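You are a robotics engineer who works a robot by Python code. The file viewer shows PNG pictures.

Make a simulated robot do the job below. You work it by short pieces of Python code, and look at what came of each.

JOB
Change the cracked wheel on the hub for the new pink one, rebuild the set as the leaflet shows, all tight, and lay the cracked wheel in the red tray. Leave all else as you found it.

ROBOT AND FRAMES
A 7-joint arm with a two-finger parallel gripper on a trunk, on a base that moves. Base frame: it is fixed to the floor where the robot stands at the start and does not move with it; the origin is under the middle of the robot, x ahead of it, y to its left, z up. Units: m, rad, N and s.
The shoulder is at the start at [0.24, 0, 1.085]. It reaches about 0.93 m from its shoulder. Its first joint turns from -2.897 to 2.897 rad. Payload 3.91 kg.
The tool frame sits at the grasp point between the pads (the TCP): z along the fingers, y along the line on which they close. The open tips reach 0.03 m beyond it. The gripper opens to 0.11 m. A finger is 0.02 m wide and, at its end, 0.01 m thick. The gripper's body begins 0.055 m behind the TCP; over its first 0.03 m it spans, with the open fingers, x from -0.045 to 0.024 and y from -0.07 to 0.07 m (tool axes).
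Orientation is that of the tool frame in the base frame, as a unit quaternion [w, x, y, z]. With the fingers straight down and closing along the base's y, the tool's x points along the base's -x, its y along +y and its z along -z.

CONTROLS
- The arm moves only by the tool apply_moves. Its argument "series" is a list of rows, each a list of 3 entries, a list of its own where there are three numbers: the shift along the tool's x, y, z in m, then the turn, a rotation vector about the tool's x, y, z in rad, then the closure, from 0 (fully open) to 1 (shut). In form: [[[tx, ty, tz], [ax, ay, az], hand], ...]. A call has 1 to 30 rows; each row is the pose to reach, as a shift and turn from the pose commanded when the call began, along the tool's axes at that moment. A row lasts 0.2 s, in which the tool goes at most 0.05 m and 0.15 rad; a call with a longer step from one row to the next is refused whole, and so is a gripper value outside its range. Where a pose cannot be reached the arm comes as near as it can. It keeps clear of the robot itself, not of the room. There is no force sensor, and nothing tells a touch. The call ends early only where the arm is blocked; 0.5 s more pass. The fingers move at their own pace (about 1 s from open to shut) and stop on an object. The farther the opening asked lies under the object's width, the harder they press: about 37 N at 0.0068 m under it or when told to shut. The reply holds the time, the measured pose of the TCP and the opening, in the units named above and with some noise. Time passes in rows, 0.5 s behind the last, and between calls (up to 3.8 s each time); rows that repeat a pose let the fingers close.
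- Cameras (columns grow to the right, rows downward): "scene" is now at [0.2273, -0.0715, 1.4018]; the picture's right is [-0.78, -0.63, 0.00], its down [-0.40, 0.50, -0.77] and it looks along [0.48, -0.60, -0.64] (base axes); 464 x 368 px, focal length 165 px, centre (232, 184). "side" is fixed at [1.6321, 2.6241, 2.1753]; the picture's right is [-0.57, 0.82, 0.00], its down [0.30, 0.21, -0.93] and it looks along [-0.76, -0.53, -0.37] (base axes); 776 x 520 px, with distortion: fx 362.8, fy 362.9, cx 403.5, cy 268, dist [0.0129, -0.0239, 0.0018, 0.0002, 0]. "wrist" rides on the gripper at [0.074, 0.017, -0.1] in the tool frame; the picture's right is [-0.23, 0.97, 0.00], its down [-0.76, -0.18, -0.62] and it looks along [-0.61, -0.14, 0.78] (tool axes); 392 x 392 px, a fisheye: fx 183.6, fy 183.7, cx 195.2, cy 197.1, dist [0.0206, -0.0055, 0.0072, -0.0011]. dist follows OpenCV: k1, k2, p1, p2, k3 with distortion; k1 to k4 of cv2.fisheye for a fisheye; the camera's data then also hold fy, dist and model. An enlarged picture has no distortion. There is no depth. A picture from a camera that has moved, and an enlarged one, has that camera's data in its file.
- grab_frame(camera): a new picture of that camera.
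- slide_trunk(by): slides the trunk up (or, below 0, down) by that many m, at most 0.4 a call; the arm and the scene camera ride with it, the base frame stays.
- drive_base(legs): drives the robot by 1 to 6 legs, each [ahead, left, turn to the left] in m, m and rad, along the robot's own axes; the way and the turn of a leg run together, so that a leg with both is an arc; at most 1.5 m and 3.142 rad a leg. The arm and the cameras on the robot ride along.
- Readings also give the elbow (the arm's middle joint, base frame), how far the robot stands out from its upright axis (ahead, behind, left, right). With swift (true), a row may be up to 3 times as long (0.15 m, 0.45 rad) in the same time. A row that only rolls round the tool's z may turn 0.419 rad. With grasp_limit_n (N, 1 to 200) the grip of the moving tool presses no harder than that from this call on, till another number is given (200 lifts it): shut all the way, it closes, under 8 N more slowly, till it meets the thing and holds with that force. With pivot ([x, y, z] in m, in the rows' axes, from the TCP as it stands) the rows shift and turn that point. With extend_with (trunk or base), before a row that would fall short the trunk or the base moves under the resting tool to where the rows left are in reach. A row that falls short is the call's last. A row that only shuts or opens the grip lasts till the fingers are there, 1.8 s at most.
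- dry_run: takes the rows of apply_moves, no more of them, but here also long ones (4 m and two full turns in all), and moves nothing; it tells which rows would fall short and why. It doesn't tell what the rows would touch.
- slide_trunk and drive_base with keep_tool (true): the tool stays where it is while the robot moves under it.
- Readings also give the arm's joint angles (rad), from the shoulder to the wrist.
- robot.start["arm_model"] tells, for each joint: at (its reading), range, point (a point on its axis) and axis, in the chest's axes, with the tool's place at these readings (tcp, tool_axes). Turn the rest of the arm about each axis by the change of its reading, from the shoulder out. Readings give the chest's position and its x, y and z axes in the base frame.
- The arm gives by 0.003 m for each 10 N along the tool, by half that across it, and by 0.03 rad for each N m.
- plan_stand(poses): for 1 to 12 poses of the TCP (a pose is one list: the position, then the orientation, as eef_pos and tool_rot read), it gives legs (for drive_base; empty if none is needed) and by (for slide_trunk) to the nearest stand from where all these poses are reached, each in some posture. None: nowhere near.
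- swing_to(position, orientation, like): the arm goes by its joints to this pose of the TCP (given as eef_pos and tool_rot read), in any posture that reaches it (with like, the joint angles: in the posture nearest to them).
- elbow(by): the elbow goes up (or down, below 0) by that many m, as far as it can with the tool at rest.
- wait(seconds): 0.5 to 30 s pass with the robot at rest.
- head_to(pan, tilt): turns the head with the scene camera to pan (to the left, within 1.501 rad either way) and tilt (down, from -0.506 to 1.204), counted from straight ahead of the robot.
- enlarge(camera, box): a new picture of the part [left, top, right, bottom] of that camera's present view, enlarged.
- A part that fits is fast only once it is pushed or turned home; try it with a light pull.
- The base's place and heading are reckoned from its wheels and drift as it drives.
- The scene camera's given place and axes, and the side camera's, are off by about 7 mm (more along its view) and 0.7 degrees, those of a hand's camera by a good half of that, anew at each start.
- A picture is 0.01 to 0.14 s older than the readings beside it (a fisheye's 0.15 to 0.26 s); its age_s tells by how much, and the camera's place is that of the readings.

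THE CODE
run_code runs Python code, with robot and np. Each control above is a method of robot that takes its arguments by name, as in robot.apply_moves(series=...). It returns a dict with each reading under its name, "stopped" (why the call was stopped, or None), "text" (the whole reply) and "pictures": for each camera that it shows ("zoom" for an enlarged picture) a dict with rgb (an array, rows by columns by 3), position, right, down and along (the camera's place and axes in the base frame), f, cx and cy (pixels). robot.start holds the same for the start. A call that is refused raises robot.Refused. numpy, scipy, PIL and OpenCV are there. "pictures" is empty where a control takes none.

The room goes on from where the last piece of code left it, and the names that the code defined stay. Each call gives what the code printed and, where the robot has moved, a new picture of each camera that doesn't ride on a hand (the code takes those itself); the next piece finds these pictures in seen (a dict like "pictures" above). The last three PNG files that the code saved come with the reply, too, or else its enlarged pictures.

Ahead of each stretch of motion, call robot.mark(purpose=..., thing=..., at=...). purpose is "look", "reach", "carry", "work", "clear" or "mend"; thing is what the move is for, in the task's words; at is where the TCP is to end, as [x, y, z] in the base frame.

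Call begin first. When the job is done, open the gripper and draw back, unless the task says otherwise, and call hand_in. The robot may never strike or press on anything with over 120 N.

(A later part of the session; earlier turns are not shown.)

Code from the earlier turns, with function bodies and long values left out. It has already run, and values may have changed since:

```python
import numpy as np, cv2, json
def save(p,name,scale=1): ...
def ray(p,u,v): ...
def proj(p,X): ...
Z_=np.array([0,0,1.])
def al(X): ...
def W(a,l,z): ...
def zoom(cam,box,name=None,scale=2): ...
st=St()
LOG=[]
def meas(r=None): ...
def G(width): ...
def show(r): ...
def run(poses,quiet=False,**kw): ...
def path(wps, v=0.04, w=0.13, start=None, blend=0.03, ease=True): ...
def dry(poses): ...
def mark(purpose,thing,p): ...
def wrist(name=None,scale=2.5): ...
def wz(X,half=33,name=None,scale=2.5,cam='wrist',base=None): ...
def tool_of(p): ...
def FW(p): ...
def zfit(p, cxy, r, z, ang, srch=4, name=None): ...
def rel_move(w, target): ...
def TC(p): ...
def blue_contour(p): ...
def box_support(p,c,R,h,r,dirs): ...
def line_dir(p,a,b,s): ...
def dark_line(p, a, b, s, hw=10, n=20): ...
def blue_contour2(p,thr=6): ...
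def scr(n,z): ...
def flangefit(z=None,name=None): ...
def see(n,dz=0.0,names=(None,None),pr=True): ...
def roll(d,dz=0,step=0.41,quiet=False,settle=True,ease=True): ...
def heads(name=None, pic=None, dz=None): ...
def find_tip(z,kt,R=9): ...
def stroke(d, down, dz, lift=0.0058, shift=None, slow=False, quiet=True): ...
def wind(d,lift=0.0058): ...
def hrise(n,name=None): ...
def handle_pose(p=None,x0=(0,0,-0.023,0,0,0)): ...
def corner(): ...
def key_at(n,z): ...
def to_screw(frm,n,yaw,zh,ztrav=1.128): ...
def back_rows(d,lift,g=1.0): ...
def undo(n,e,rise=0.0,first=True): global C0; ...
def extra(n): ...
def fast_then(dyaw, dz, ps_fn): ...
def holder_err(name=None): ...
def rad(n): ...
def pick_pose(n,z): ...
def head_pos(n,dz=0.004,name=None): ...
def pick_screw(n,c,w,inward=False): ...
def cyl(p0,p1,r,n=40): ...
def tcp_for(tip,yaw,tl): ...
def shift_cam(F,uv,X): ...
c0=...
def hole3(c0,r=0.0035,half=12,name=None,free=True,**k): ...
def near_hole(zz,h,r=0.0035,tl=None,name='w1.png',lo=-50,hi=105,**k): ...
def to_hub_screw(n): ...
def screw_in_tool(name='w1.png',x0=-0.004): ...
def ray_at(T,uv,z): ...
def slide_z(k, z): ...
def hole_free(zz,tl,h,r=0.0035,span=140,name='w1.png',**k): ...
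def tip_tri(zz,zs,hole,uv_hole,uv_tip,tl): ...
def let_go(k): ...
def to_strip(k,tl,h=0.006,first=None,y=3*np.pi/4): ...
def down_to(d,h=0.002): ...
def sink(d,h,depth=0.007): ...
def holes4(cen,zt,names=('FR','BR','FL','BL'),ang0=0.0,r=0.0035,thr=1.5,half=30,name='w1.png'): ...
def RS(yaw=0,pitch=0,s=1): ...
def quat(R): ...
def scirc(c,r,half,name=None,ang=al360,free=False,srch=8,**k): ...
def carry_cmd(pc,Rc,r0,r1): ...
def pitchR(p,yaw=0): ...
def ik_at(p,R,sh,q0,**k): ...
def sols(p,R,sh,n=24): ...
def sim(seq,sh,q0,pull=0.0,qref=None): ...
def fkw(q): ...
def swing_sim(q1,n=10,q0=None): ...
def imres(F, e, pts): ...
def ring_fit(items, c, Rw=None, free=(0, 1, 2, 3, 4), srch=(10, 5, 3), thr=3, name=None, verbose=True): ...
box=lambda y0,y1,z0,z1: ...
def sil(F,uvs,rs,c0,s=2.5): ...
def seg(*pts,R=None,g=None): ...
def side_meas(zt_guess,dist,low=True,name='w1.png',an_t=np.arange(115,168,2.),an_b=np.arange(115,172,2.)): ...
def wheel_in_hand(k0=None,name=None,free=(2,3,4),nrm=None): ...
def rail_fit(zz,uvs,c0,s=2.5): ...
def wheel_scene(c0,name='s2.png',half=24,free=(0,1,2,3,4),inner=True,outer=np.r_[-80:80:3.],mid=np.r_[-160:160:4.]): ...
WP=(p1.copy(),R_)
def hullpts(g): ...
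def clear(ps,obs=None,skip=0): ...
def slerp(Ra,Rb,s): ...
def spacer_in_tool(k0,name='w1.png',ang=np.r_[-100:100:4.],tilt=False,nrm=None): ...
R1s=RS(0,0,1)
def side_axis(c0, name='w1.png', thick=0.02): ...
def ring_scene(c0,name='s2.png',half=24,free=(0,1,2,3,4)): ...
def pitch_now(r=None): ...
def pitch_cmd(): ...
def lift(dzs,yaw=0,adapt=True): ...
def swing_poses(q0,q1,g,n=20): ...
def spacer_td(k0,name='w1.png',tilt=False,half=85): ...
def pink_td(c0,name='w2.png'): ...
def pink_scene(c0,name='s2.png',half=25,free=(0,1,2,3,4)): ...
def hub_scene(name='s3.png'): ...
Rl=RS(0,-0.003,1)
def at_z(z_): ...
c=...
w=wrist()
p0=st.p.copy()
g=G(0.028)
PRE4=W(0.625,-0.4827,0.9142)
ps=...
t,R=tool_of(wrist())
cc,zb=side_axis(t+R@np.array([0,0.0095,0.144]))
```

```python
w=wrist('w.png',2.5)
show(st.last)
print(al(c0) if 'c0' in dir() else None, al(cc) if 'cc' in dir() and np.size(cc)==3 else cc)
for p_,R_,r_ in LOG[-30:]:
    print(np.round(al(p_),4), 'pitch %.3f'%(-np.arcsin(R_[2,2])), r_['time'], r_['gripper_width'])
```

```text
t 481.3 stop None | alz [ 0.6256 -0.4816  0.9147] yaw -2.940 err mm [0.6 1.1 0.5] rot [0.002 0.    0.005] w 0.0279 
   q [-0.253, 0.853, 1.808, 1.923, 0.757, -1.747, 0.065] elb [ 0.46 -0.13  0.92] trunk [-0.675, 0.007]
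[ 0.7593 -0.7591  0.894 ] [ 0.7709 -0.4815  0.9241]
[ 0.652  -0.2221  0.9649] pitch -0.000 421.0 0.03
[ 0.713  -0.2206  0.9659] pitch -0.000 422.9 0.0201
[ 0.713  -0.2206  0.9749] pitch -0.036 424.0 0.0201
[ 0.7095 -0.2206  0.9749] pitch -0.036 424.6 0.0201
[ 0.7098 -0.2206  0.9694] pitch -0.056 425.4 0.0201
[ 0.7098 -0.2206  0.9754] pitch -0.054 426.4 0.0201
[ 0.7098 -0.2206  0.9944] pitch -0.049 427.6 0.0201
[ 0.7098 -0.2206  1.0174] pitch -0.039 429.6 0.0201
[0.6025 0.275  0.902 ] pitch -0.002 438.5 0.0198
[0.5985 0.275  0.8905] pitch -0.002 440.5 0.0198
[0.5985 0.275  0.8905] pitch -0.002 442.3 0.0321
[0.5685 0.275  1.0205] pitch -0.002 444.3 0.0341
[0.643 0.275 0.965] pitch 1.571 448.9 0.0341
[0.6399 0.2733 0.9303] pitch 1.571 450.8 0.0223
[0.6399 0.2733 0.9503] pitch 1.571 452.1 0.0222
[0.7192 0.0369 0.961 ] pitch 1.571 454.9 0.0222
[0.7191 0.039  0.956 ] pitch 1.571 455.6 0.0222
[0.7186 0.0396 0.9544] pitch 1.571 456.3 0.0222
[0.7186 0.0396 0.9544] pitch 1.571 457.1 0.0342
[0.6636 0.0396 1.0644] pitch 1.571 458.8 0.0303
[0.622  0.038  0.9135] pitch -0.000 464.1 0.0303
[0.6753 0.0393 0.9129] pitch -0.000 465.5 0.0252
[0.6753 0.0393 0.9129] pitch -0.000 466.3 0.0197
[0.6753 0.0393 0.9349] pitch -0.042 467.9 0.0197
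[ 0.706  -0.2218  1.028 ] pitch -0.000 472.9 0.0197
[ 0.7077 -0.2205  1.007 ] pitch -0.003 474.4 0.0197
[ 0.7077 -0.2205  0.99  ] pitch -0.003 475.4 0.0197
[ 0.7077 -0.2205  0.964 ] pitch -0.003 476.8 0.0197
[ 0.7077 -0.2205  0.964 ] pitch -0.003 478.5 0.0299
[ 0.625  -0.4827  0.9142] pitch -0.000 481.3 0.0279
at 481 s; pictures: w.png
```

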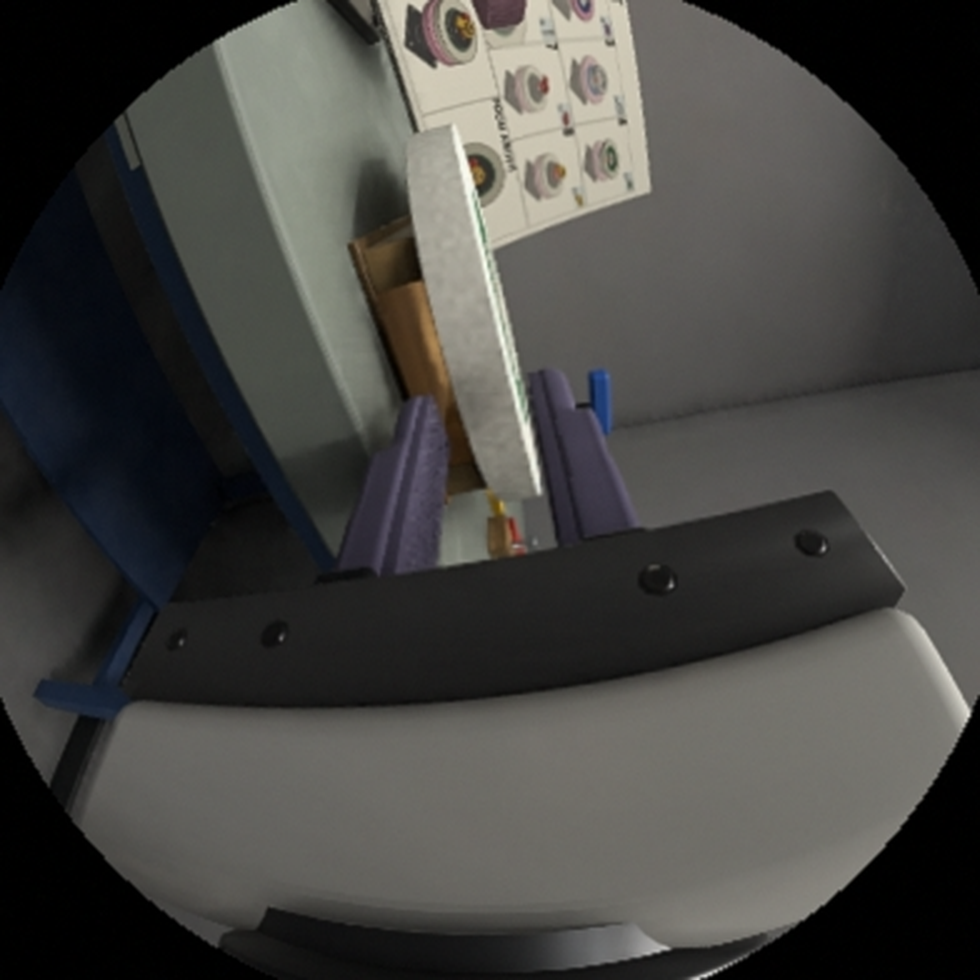

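```python
x,f=sil(FW(zb),[(425,200),(582,936)],[0.1,0.1],cc)
print(x,f, al(tool_of(zb)[0]))
save(zb,'zb.png',2.5)
```

```text
[ 0.7734 -0.4827] [ 0. -0.] [ 0.6269 -0.4821  0.9154]
at 481 s; pictures: zb.png
```

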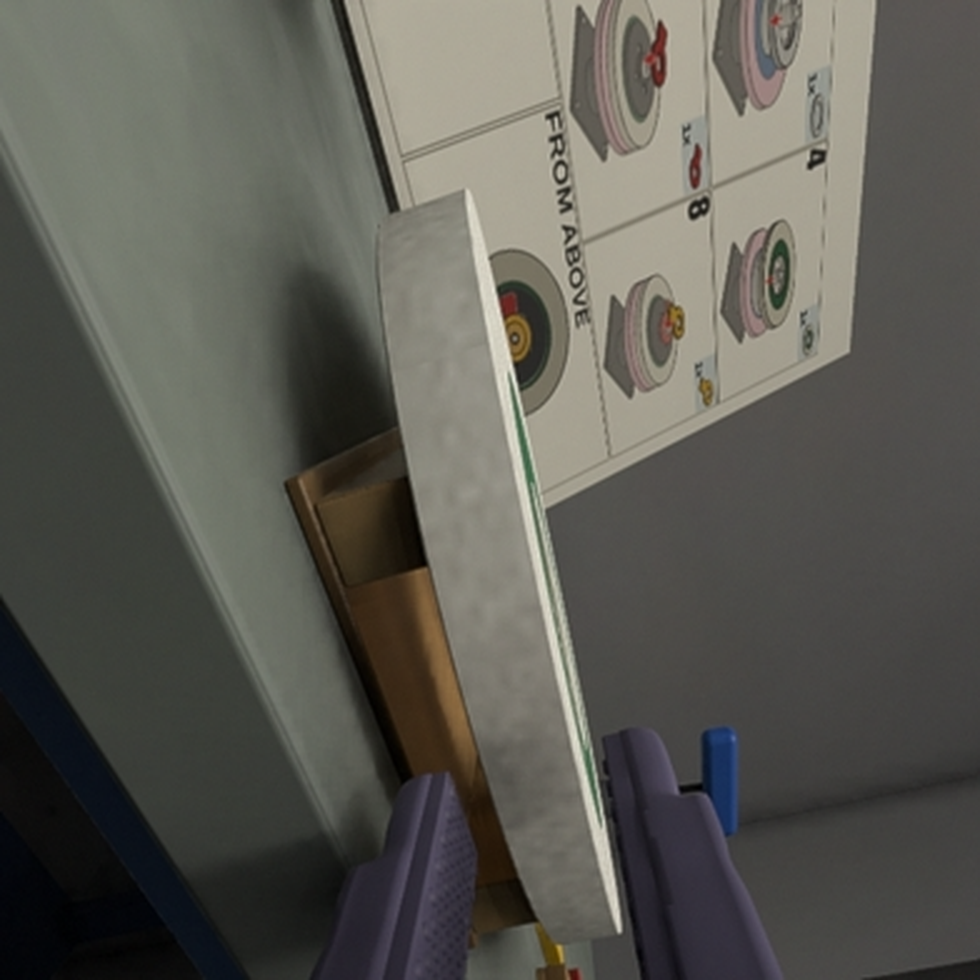

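```python
WG4=W(0.6748,-0.4830,0.9134)
mark('reach','white wheel',WG4)
ps=path([(WG4,R1s,G(0.0265))],v=0.015)
r=run(ps+[(WG4,R1s,G(0.0265))])
w=wrist('w.png',2.5)
k,z=side_meas(0.0097,0.0955,low=False)
```

```text
t 483.2 stop None | alz [ 0.674  -0.4832  0.9129] yaw 2.556 err mm [-0.8 -0.2 -0.5] rot [ 0.002 -0.002  0.   ] w 0.0268 
   q [-0.253, 0.888, 1.754, 1.822, 0.705, -1.635, 0.023] elb [ 0.47 -0.12  0.93] trunk [-0.675, 0.007]
centre [ 0.7717 -0.4832  0.9239] normal (a,l) [0. 0.] res 0.472 [18, 15]
top centre in tool [0.     0.0104 0.0955]
at 483 s; pictures: scene, side, w.png, w1.png
```

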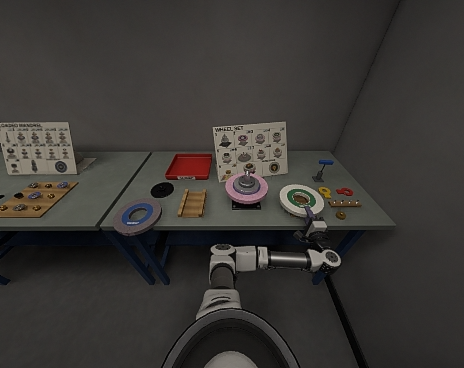

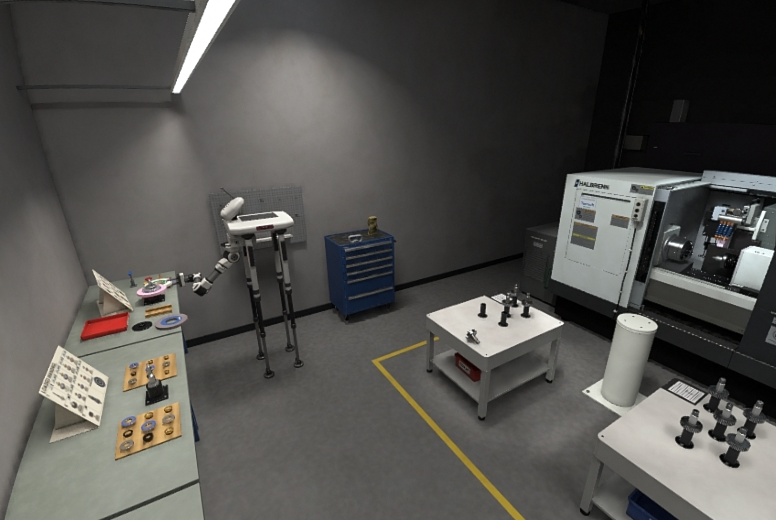

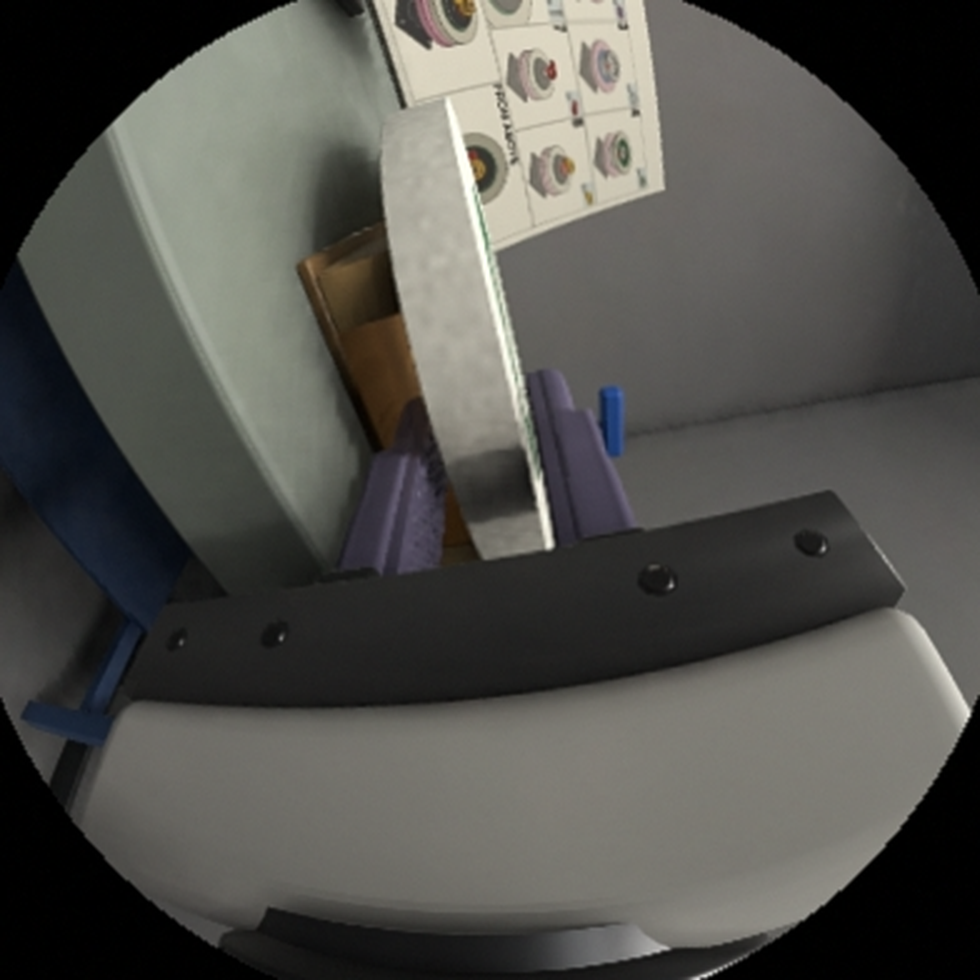

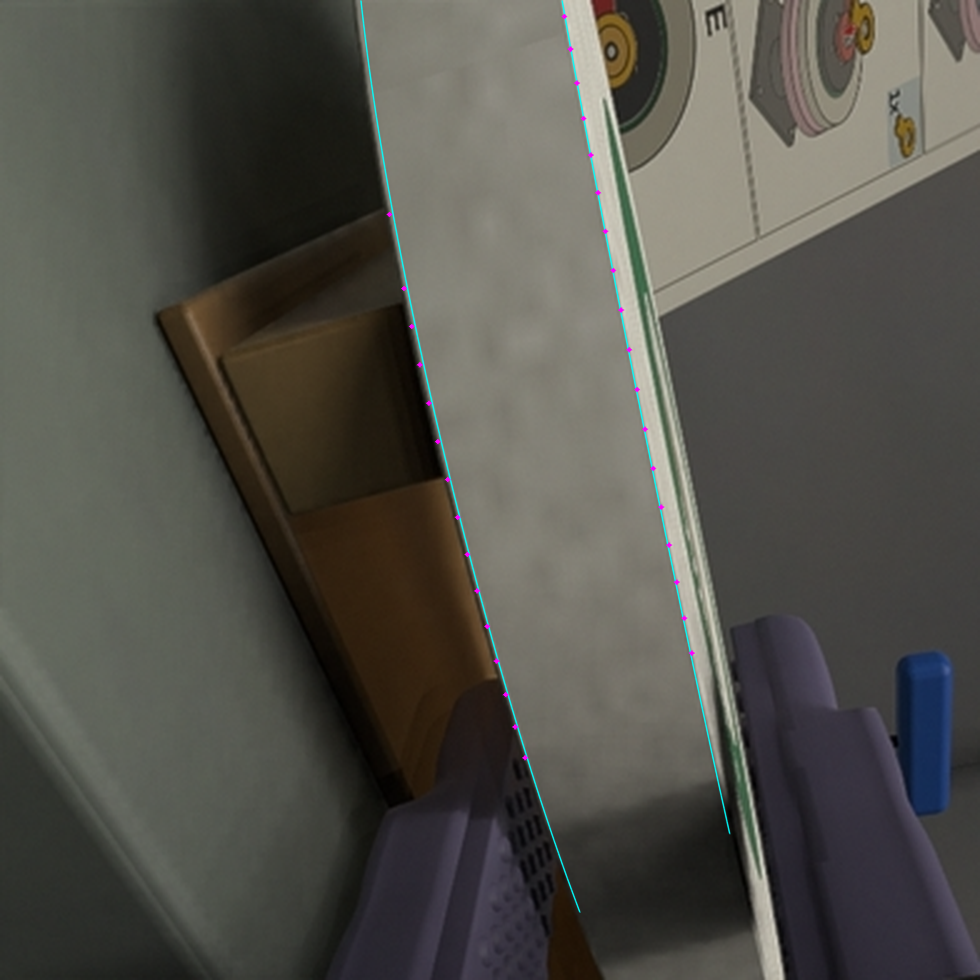

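```python
r=run([(WG4,R1s,1.0)],grasp_limit_n=200)
HOV4=W(0.7060,-0.2215,1.028)
mark('carry','white wheel',W(0.706,-0.2215,1.001))
r=run([(WG4+Z_*dz,RS(0,pt,1),1.0) for dz,pt in [(0.002,-0.012),(0.007,-0.027),(0.015,-0.038),(0.026,-0.04)]])
print('pitch',pitch_now())
w=wrist('w.png',2.5)
t,R=tool_of(w); cw=t+R@np.array([0,0.0097,0.0955])
res=wheel_scene(cw)
```

```text
t 484.0 stop None | alz [ 0.674  -0.4835  0.9138] yaw 1.769 err mm [-0.8 -0.5  0.4] rot [ 0.    -0.002 -0.002] w 0.02 
   q [-0.251, 0.888, 1.752, 1.824, 0.703, -1.635, 0.023] elb [ 0.47 -0.12  0.93] trunk [-0.675, 0.007]
t 485.6 stop None | alz [ 0.674  -0.4839  0.9369] yaw 1.573 err mm [-0.8 -0.9 -2.5] rot [0.    0.009 0.   ] w 0.02 
   q [-0.244, 0.916, 1.735, 1.855, 0.705, -1.655, 0.049] elb [ 0.47 -0.12  0.94] trunk [-0.675, 0.007]
pitch -0.03059773020880102
centre [ 0.7645 -0.4843  0.9484] normal (a,l) [-0.0281  0.0005] res 0.097 [80, 47, 54]
at 486 s; pictures: scene, side, w.png, s2.png
```

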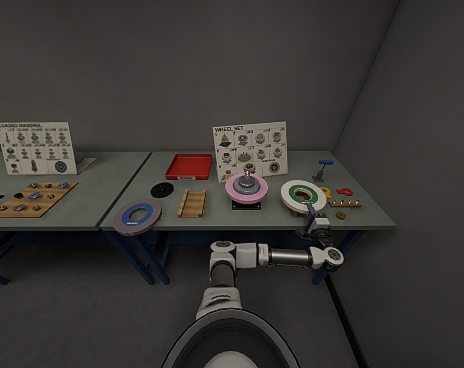

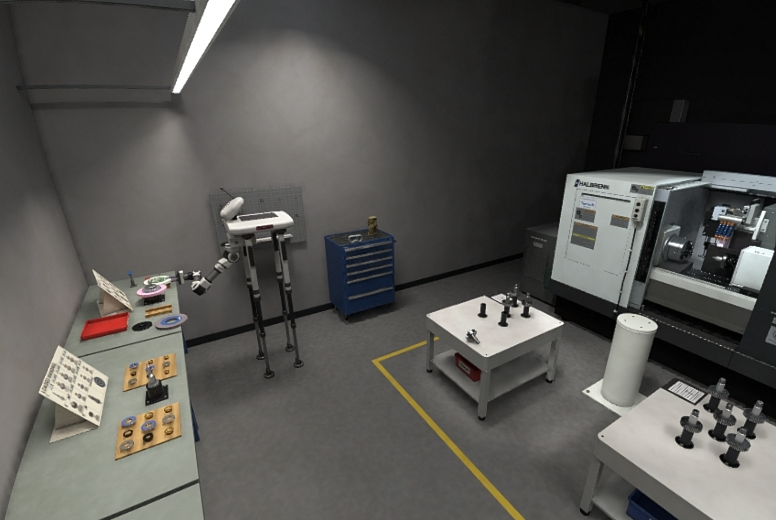

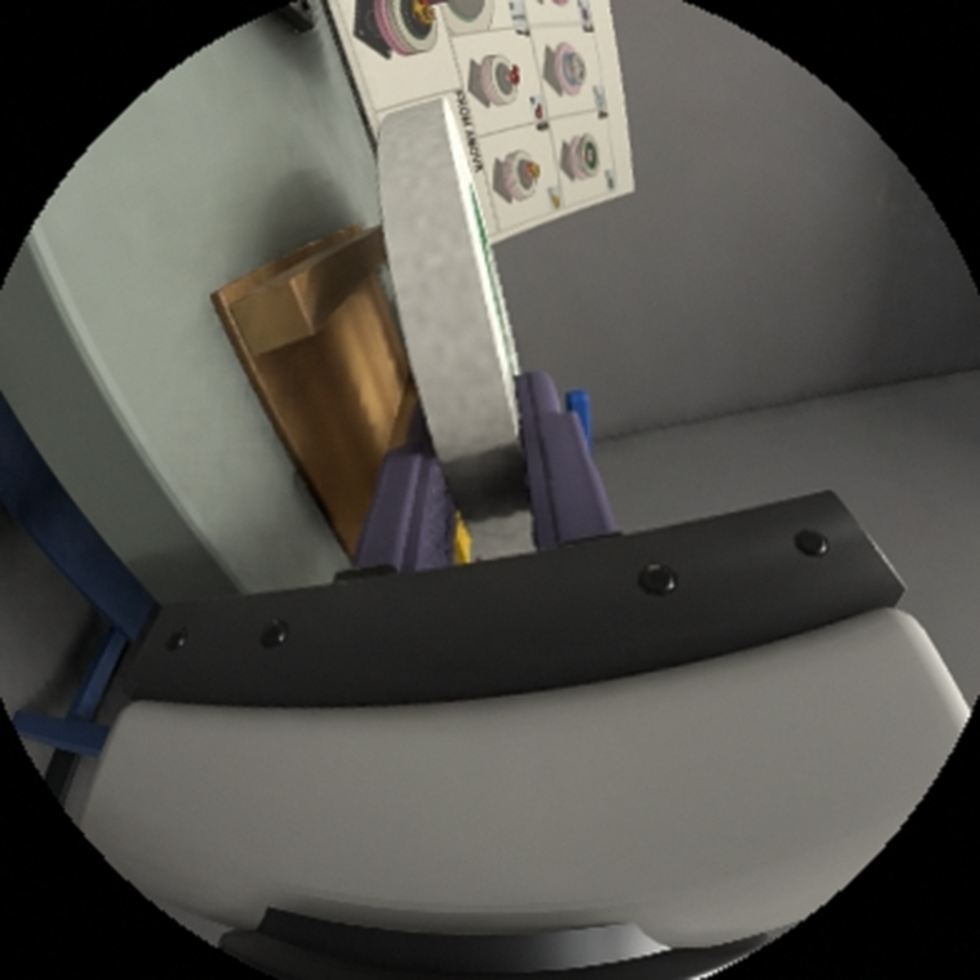

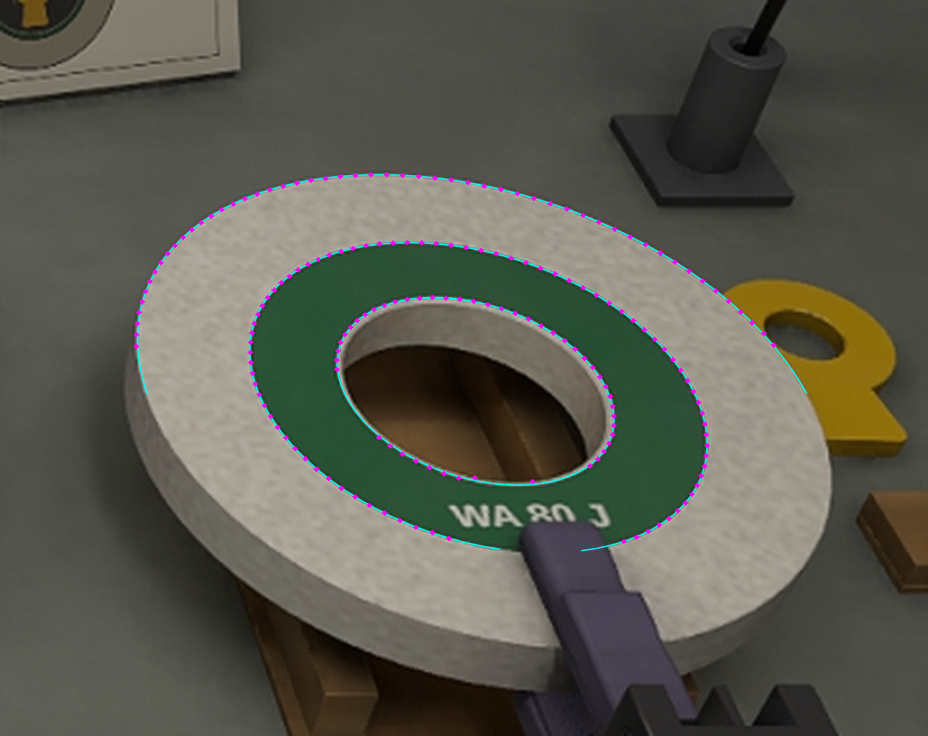

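```python
R3=RS(0,-0.003,1)
ps=path([(W(0.675,-0.475,1.05),RS(0,-0.02,1),1.0),(W(0.688,-0.42,1.094),RS(0,-0.008,1),1.0),(W(0.706,-0.2215,1.094),R3,1.0),(HOV4,R3,1.0)],v=0.03,blend=0.02)
print(len(ps)); dry(ps)
r=run(ps+[ps[-1]])
print('pitch',pitch_now())
w=wrist('w.png',2.5)
t,R=tool_of(w); cw=t+R@np.array([0,0.0097,0.0945])
res=wheel_scene(cw)
```

```text
17
every row is in reach
t 490.4 stop None | alz [ 0.7063 -0.2218  1.028 ] yaw -2.743 err mm [ 0.3 -0.3  0. ] rot [0.005 0.005 0.003] w 0.02 
   q [-1.124, 1.021, 1.805, 2.346, 0.475, -1.243, 0.243] elb [0.35 0.1  0.96] trunk [-0.675, 0.007]
pitch 0.0019630032237018904
centre [ 0.799  -0.2236  1.0349] normal (a,l) [ 0.0031 -0.0022] res 0.126 [80, 52, 54]
at 490 s; pictures: scene, side, w.png, s2.png
```

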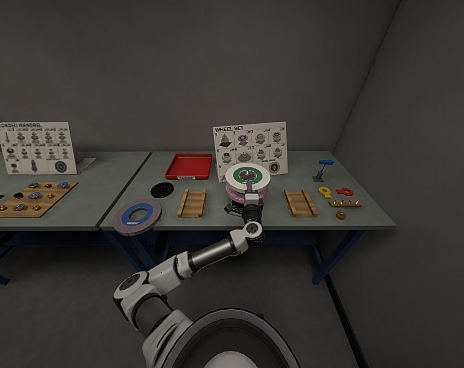

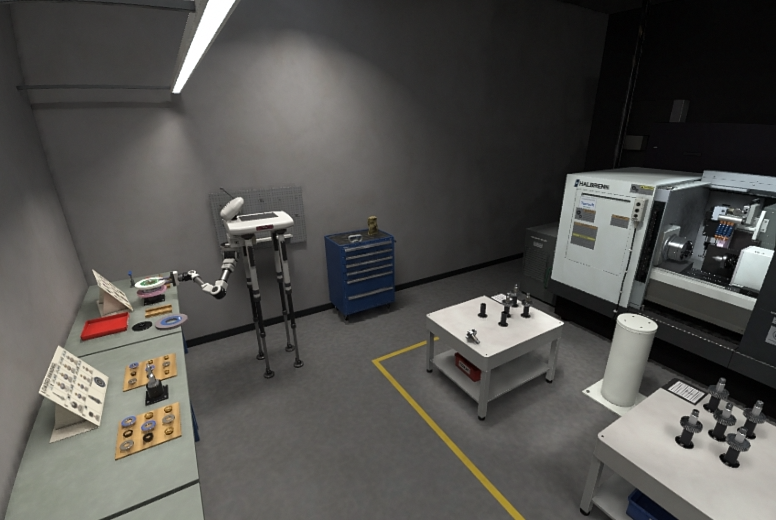

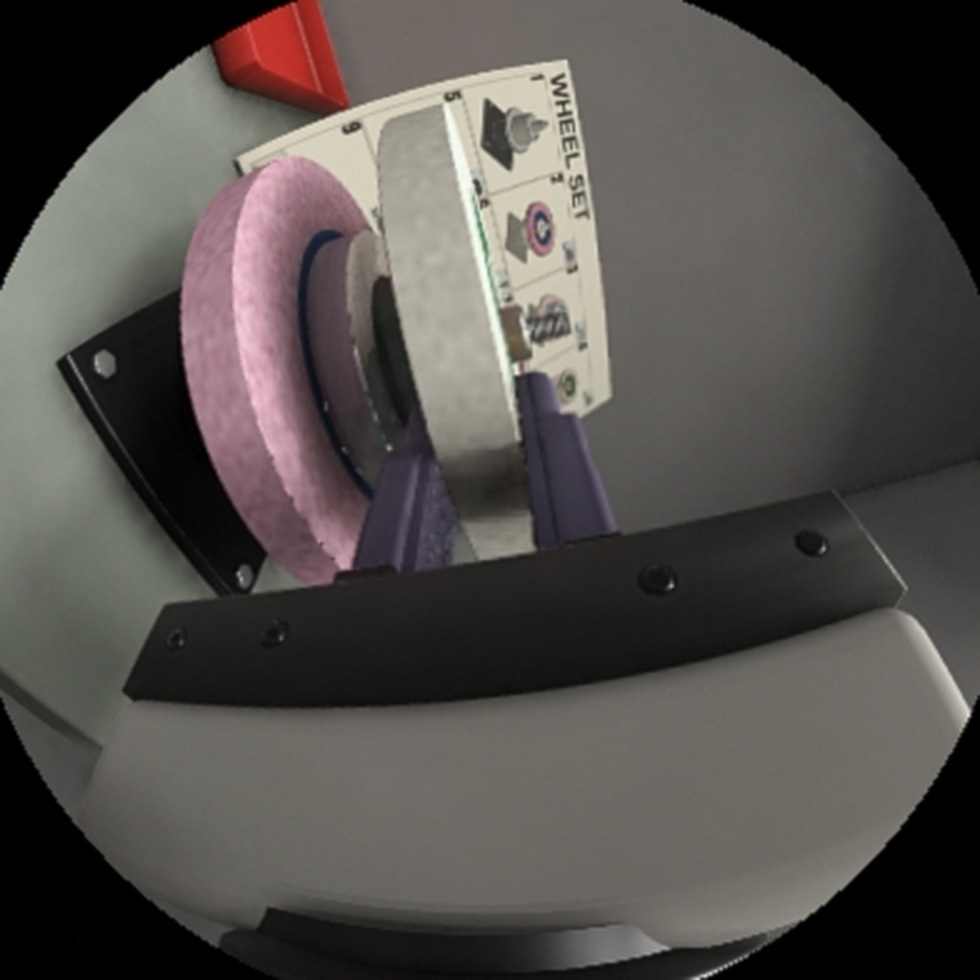

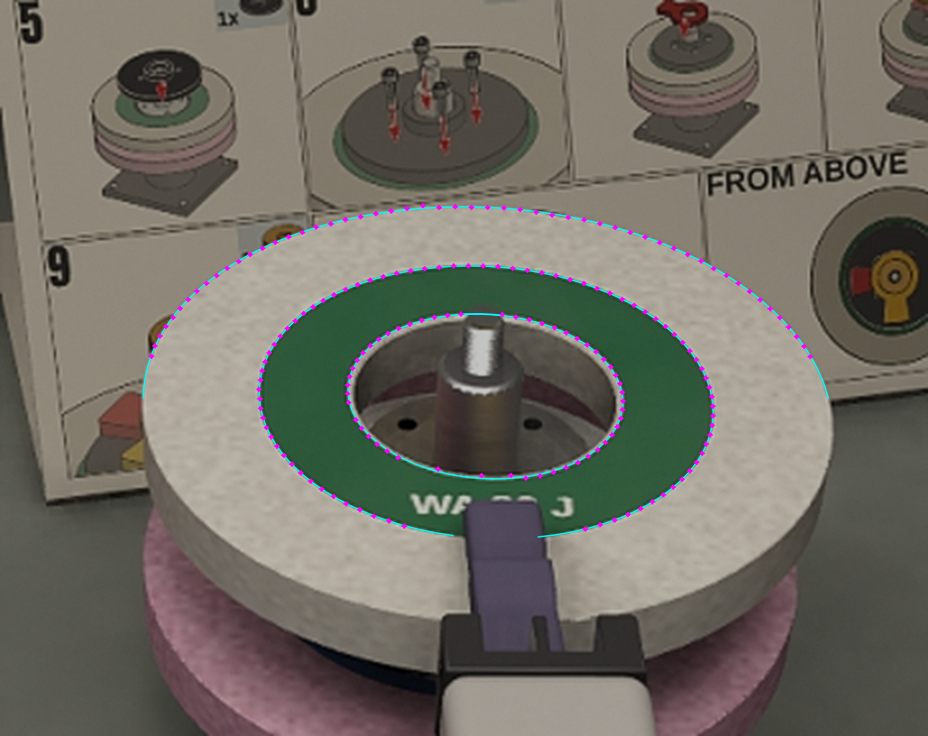

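```python
zz=zoom('wrist',[70,25,200,155],'z.png',2.5)
zz['cmd']=(st.p.copy(),st.R.copy()); zz['meas']=meas()
F=FW(zz)
print(al(tool_of(zz)[0]))
for nm,c in [('white',W(0.8016,-0.2225,1.0378)),('pink',W(0.8016,-0.2222,0.9725))]:
    print(nm,[np.round(proj(F,c+W(0.1*np.cos(t_),0.1*np.sin(t_),-0.01))[0]*2.5,1) for t_ in np.radians([88,92,96,100,104])])
```

```text
[ 0.7085 -0.2218  1.0287]
white [array([879.4, 483.1]), array([876. , 477.7]), array([872.8, 474.4]), array([870.2, 473.5]), array([868. , 475.4])]
pink [array([683.1, 551.3]), array([672., 549.]), array([661.1, 548.7]), array([650.5, 550.8]), array([640.4, 555.3])]
at 490 s; pictures: z.png
```

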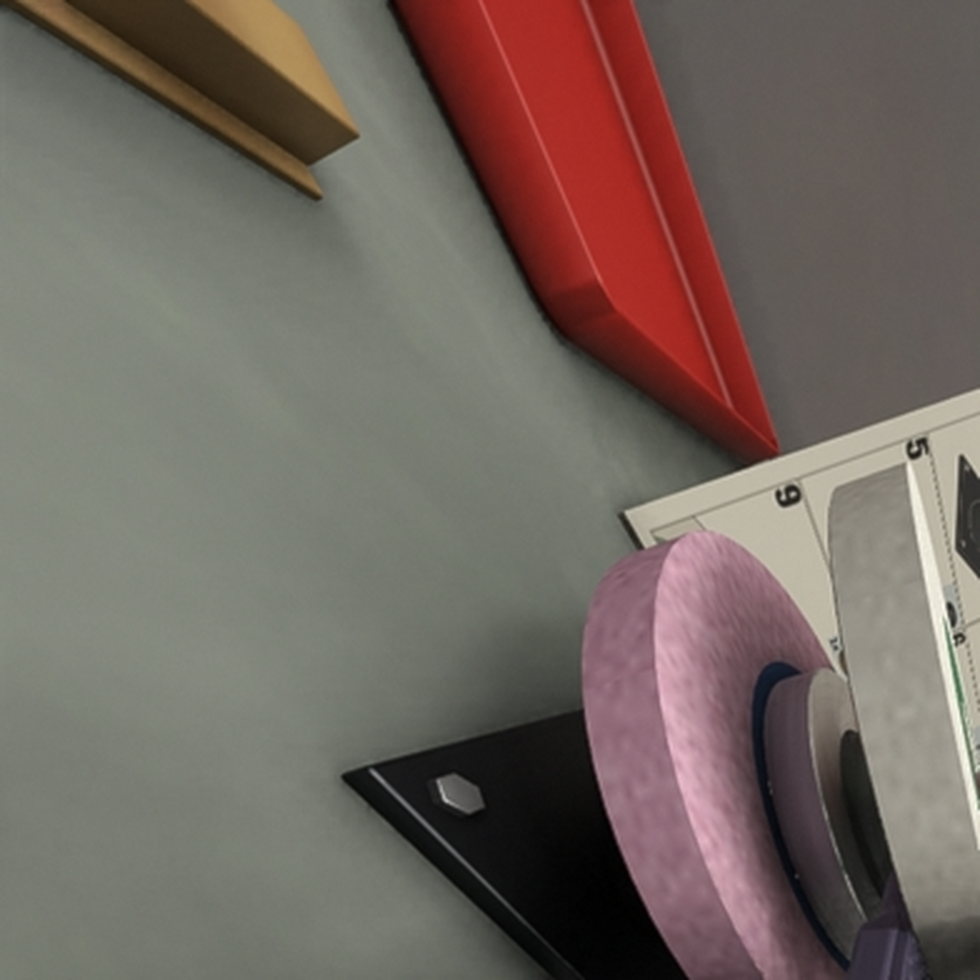

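```python
z2=wz(W(0.795,-0.123,0.995),32,'z2.png'); F2=FW(z2)
from PIL import Image
im=np.array(Image.open('z2.png')).astype(float)
def edge_along(F,P,s=2.5):
    uv=proj(F,P)[0]*s
    col=im[int(uv[1])-25:int(uv[1])+25,int(uv[0])-1:int(uv[0])+2].mean(1)
    g=np.linalg.norm(np.diff(col,axis=0),axis=1); i=np.argmax(g); wv=g[max(i-3,0):i+4]; ii=(np.arange(max(i-3,0),max(i-3,0)+len(wv))*wv).sum()/wv.sum()
    return uv[0],int(uv[1])-25+ii+0.5,uv[1]
for nm,zc in [('white',1.0278),('pink',0.9625)]:
    P=W(0.8016+0.1*np.cos(1.72),-0.2222+0.1*np.sin(1.72),zc)
    u,v,v0=edge_along(F2,P); o,d=ray(F2,u/2.5,v/2.5); dh=al(d)[:2]; dh/=np.linalg.norm(dh); x=np.array([0.8016,-0.2222])-al(o)[:2]
    print(nm,u,v,v0,'dist of nominal axis from the ray',x[0]*dh[1]-x[1]*dh[0],dh)
```

```text
white 813.0602519479346 376.7088974400412 371.326381881251 dist of nominal axis from the ray 0.09961861126853291 [0.983  0.1839]
pink 197.30467378059785 579.1493197133638 592.6900571447088 dist of nominal axis from the ray 0.10076415700614075 [0.9817 0.1904]
at 490 s; pictures: z2.png
```

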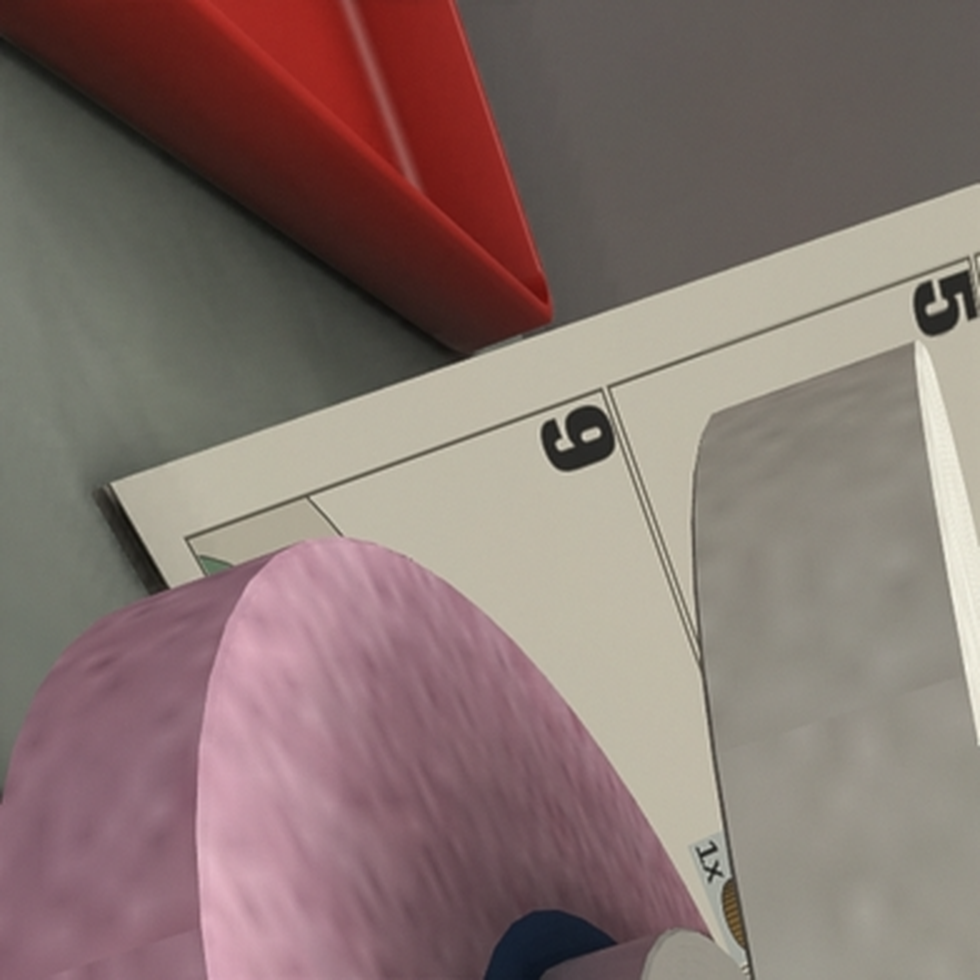

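```python
R4=RS(0,-0.005,1)
A4=(0.7067,-0.2202)
r=run([(W(*A4,z),R4,1.0) for z in (1.026,1.023,1.020,1.017,1.014,1.011,1.008,1.008)])
print('pitch',pitch_now())
w=wrist('w.png',2.5)
t,R=tool_of(w); cw=t+R@np.array([0,0.0097,0.0945])
res=wheel_scene(cw)
```

```text
t 492.0 stop None | alz [ 0.7075 -0.2194  1.0108] yaw 1.611 err mm [0.8 0.8 2.8] rot [ 0.001 -0.026  0.001] w 0.02 
   q [-1.152, 0.997, 1.861, 2.313, 0.572, -1.196, 0.192] elb [0.35 0.1  0.96] trunk [-0.675, 0.007]
pitch -0.031368291116053056
centre [ 0.7995 -0.2222  1.0223] normal (a,l) [-0.0319 -0.0002] res 0.109 [80, 47, 54]
at 492 s; pictures: scene, side, w.png, s2.png
```

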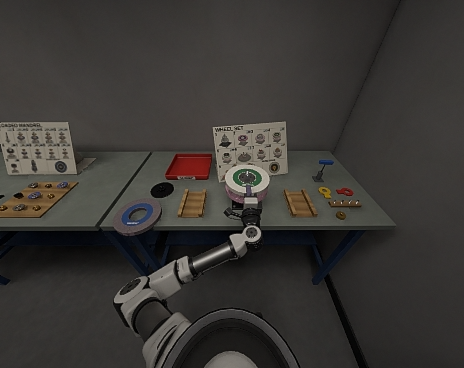

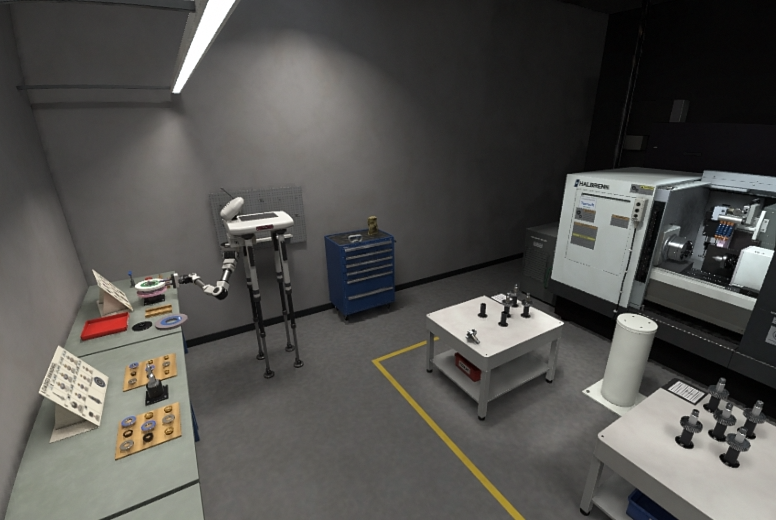

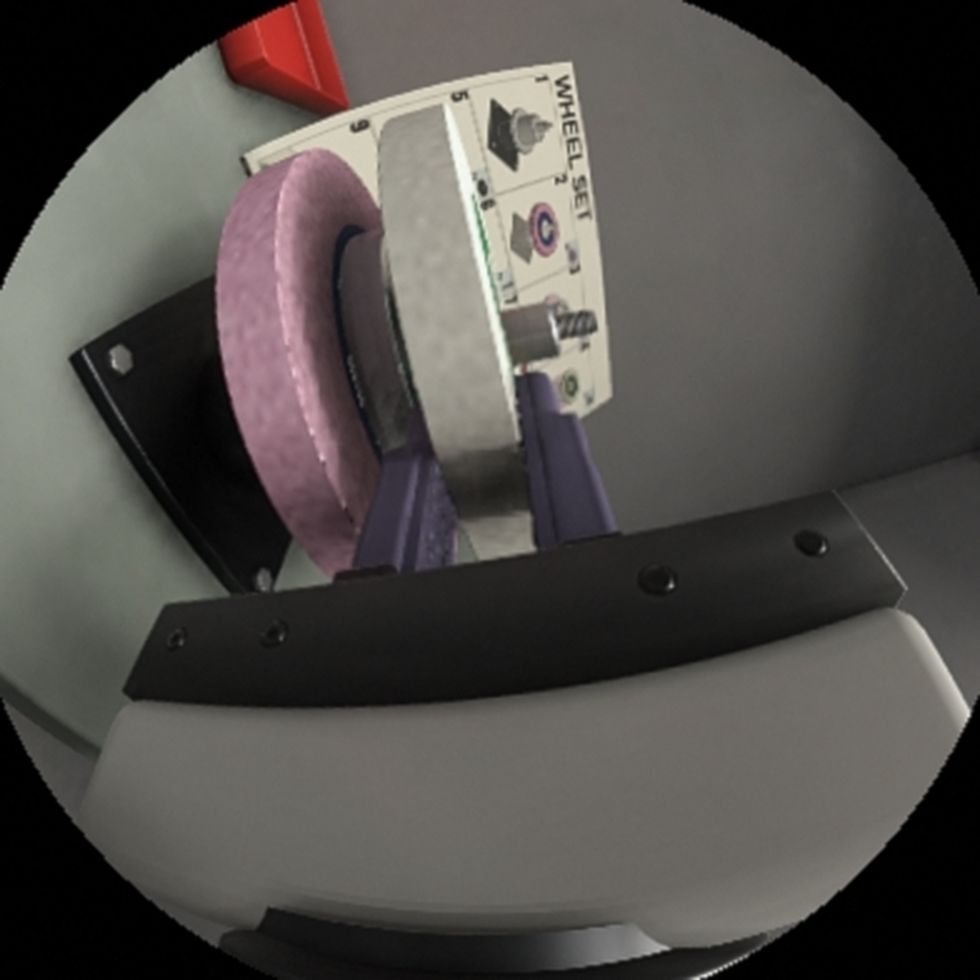

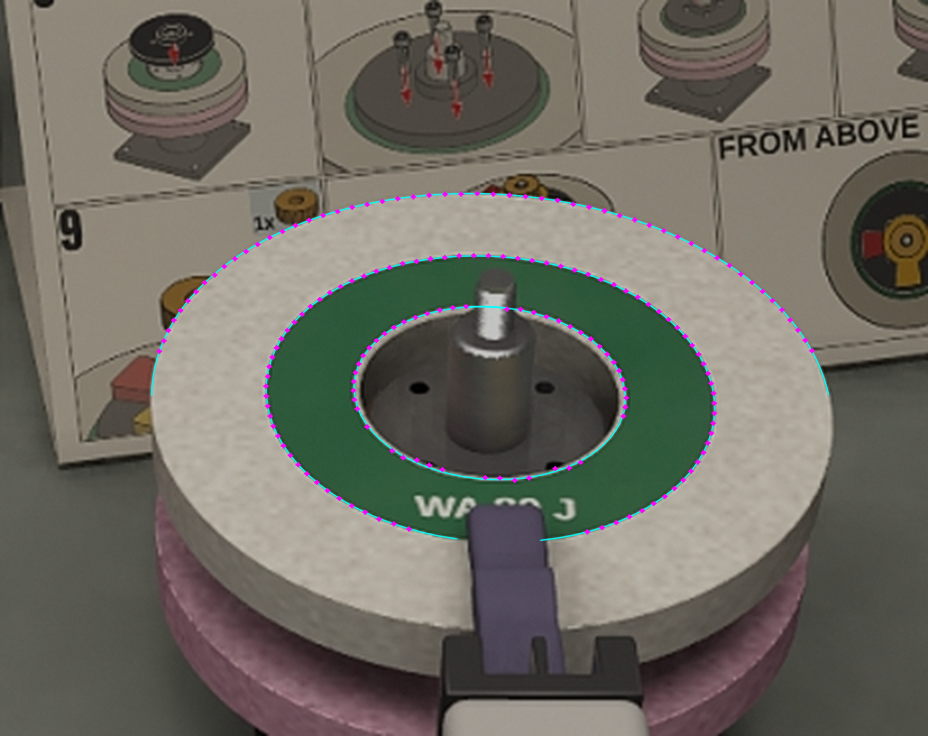

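```python
print('fk',al(fkw(np.array(st.last['joint angles']),st.last)[0]) if False else '')
za=wz(W(0.795,-0.123,0.99),32,'za.png'); zs_=wz(W(0.8016,-0.2222,1.035),32,'zs.png')
print(al(tool_of(za)[0]),al(tool_of(zs_)[0]))
zc_=wz(W(0.8003,-0.222,1.015),12,'zc.png',cam='scene')
```

```text
fk 
[ 0.7095 -0.2192  1.0122] [ 0.7095 -0.2192  1.0122]
at 492 s; pictures: za.png, zs.png, zc.png
```

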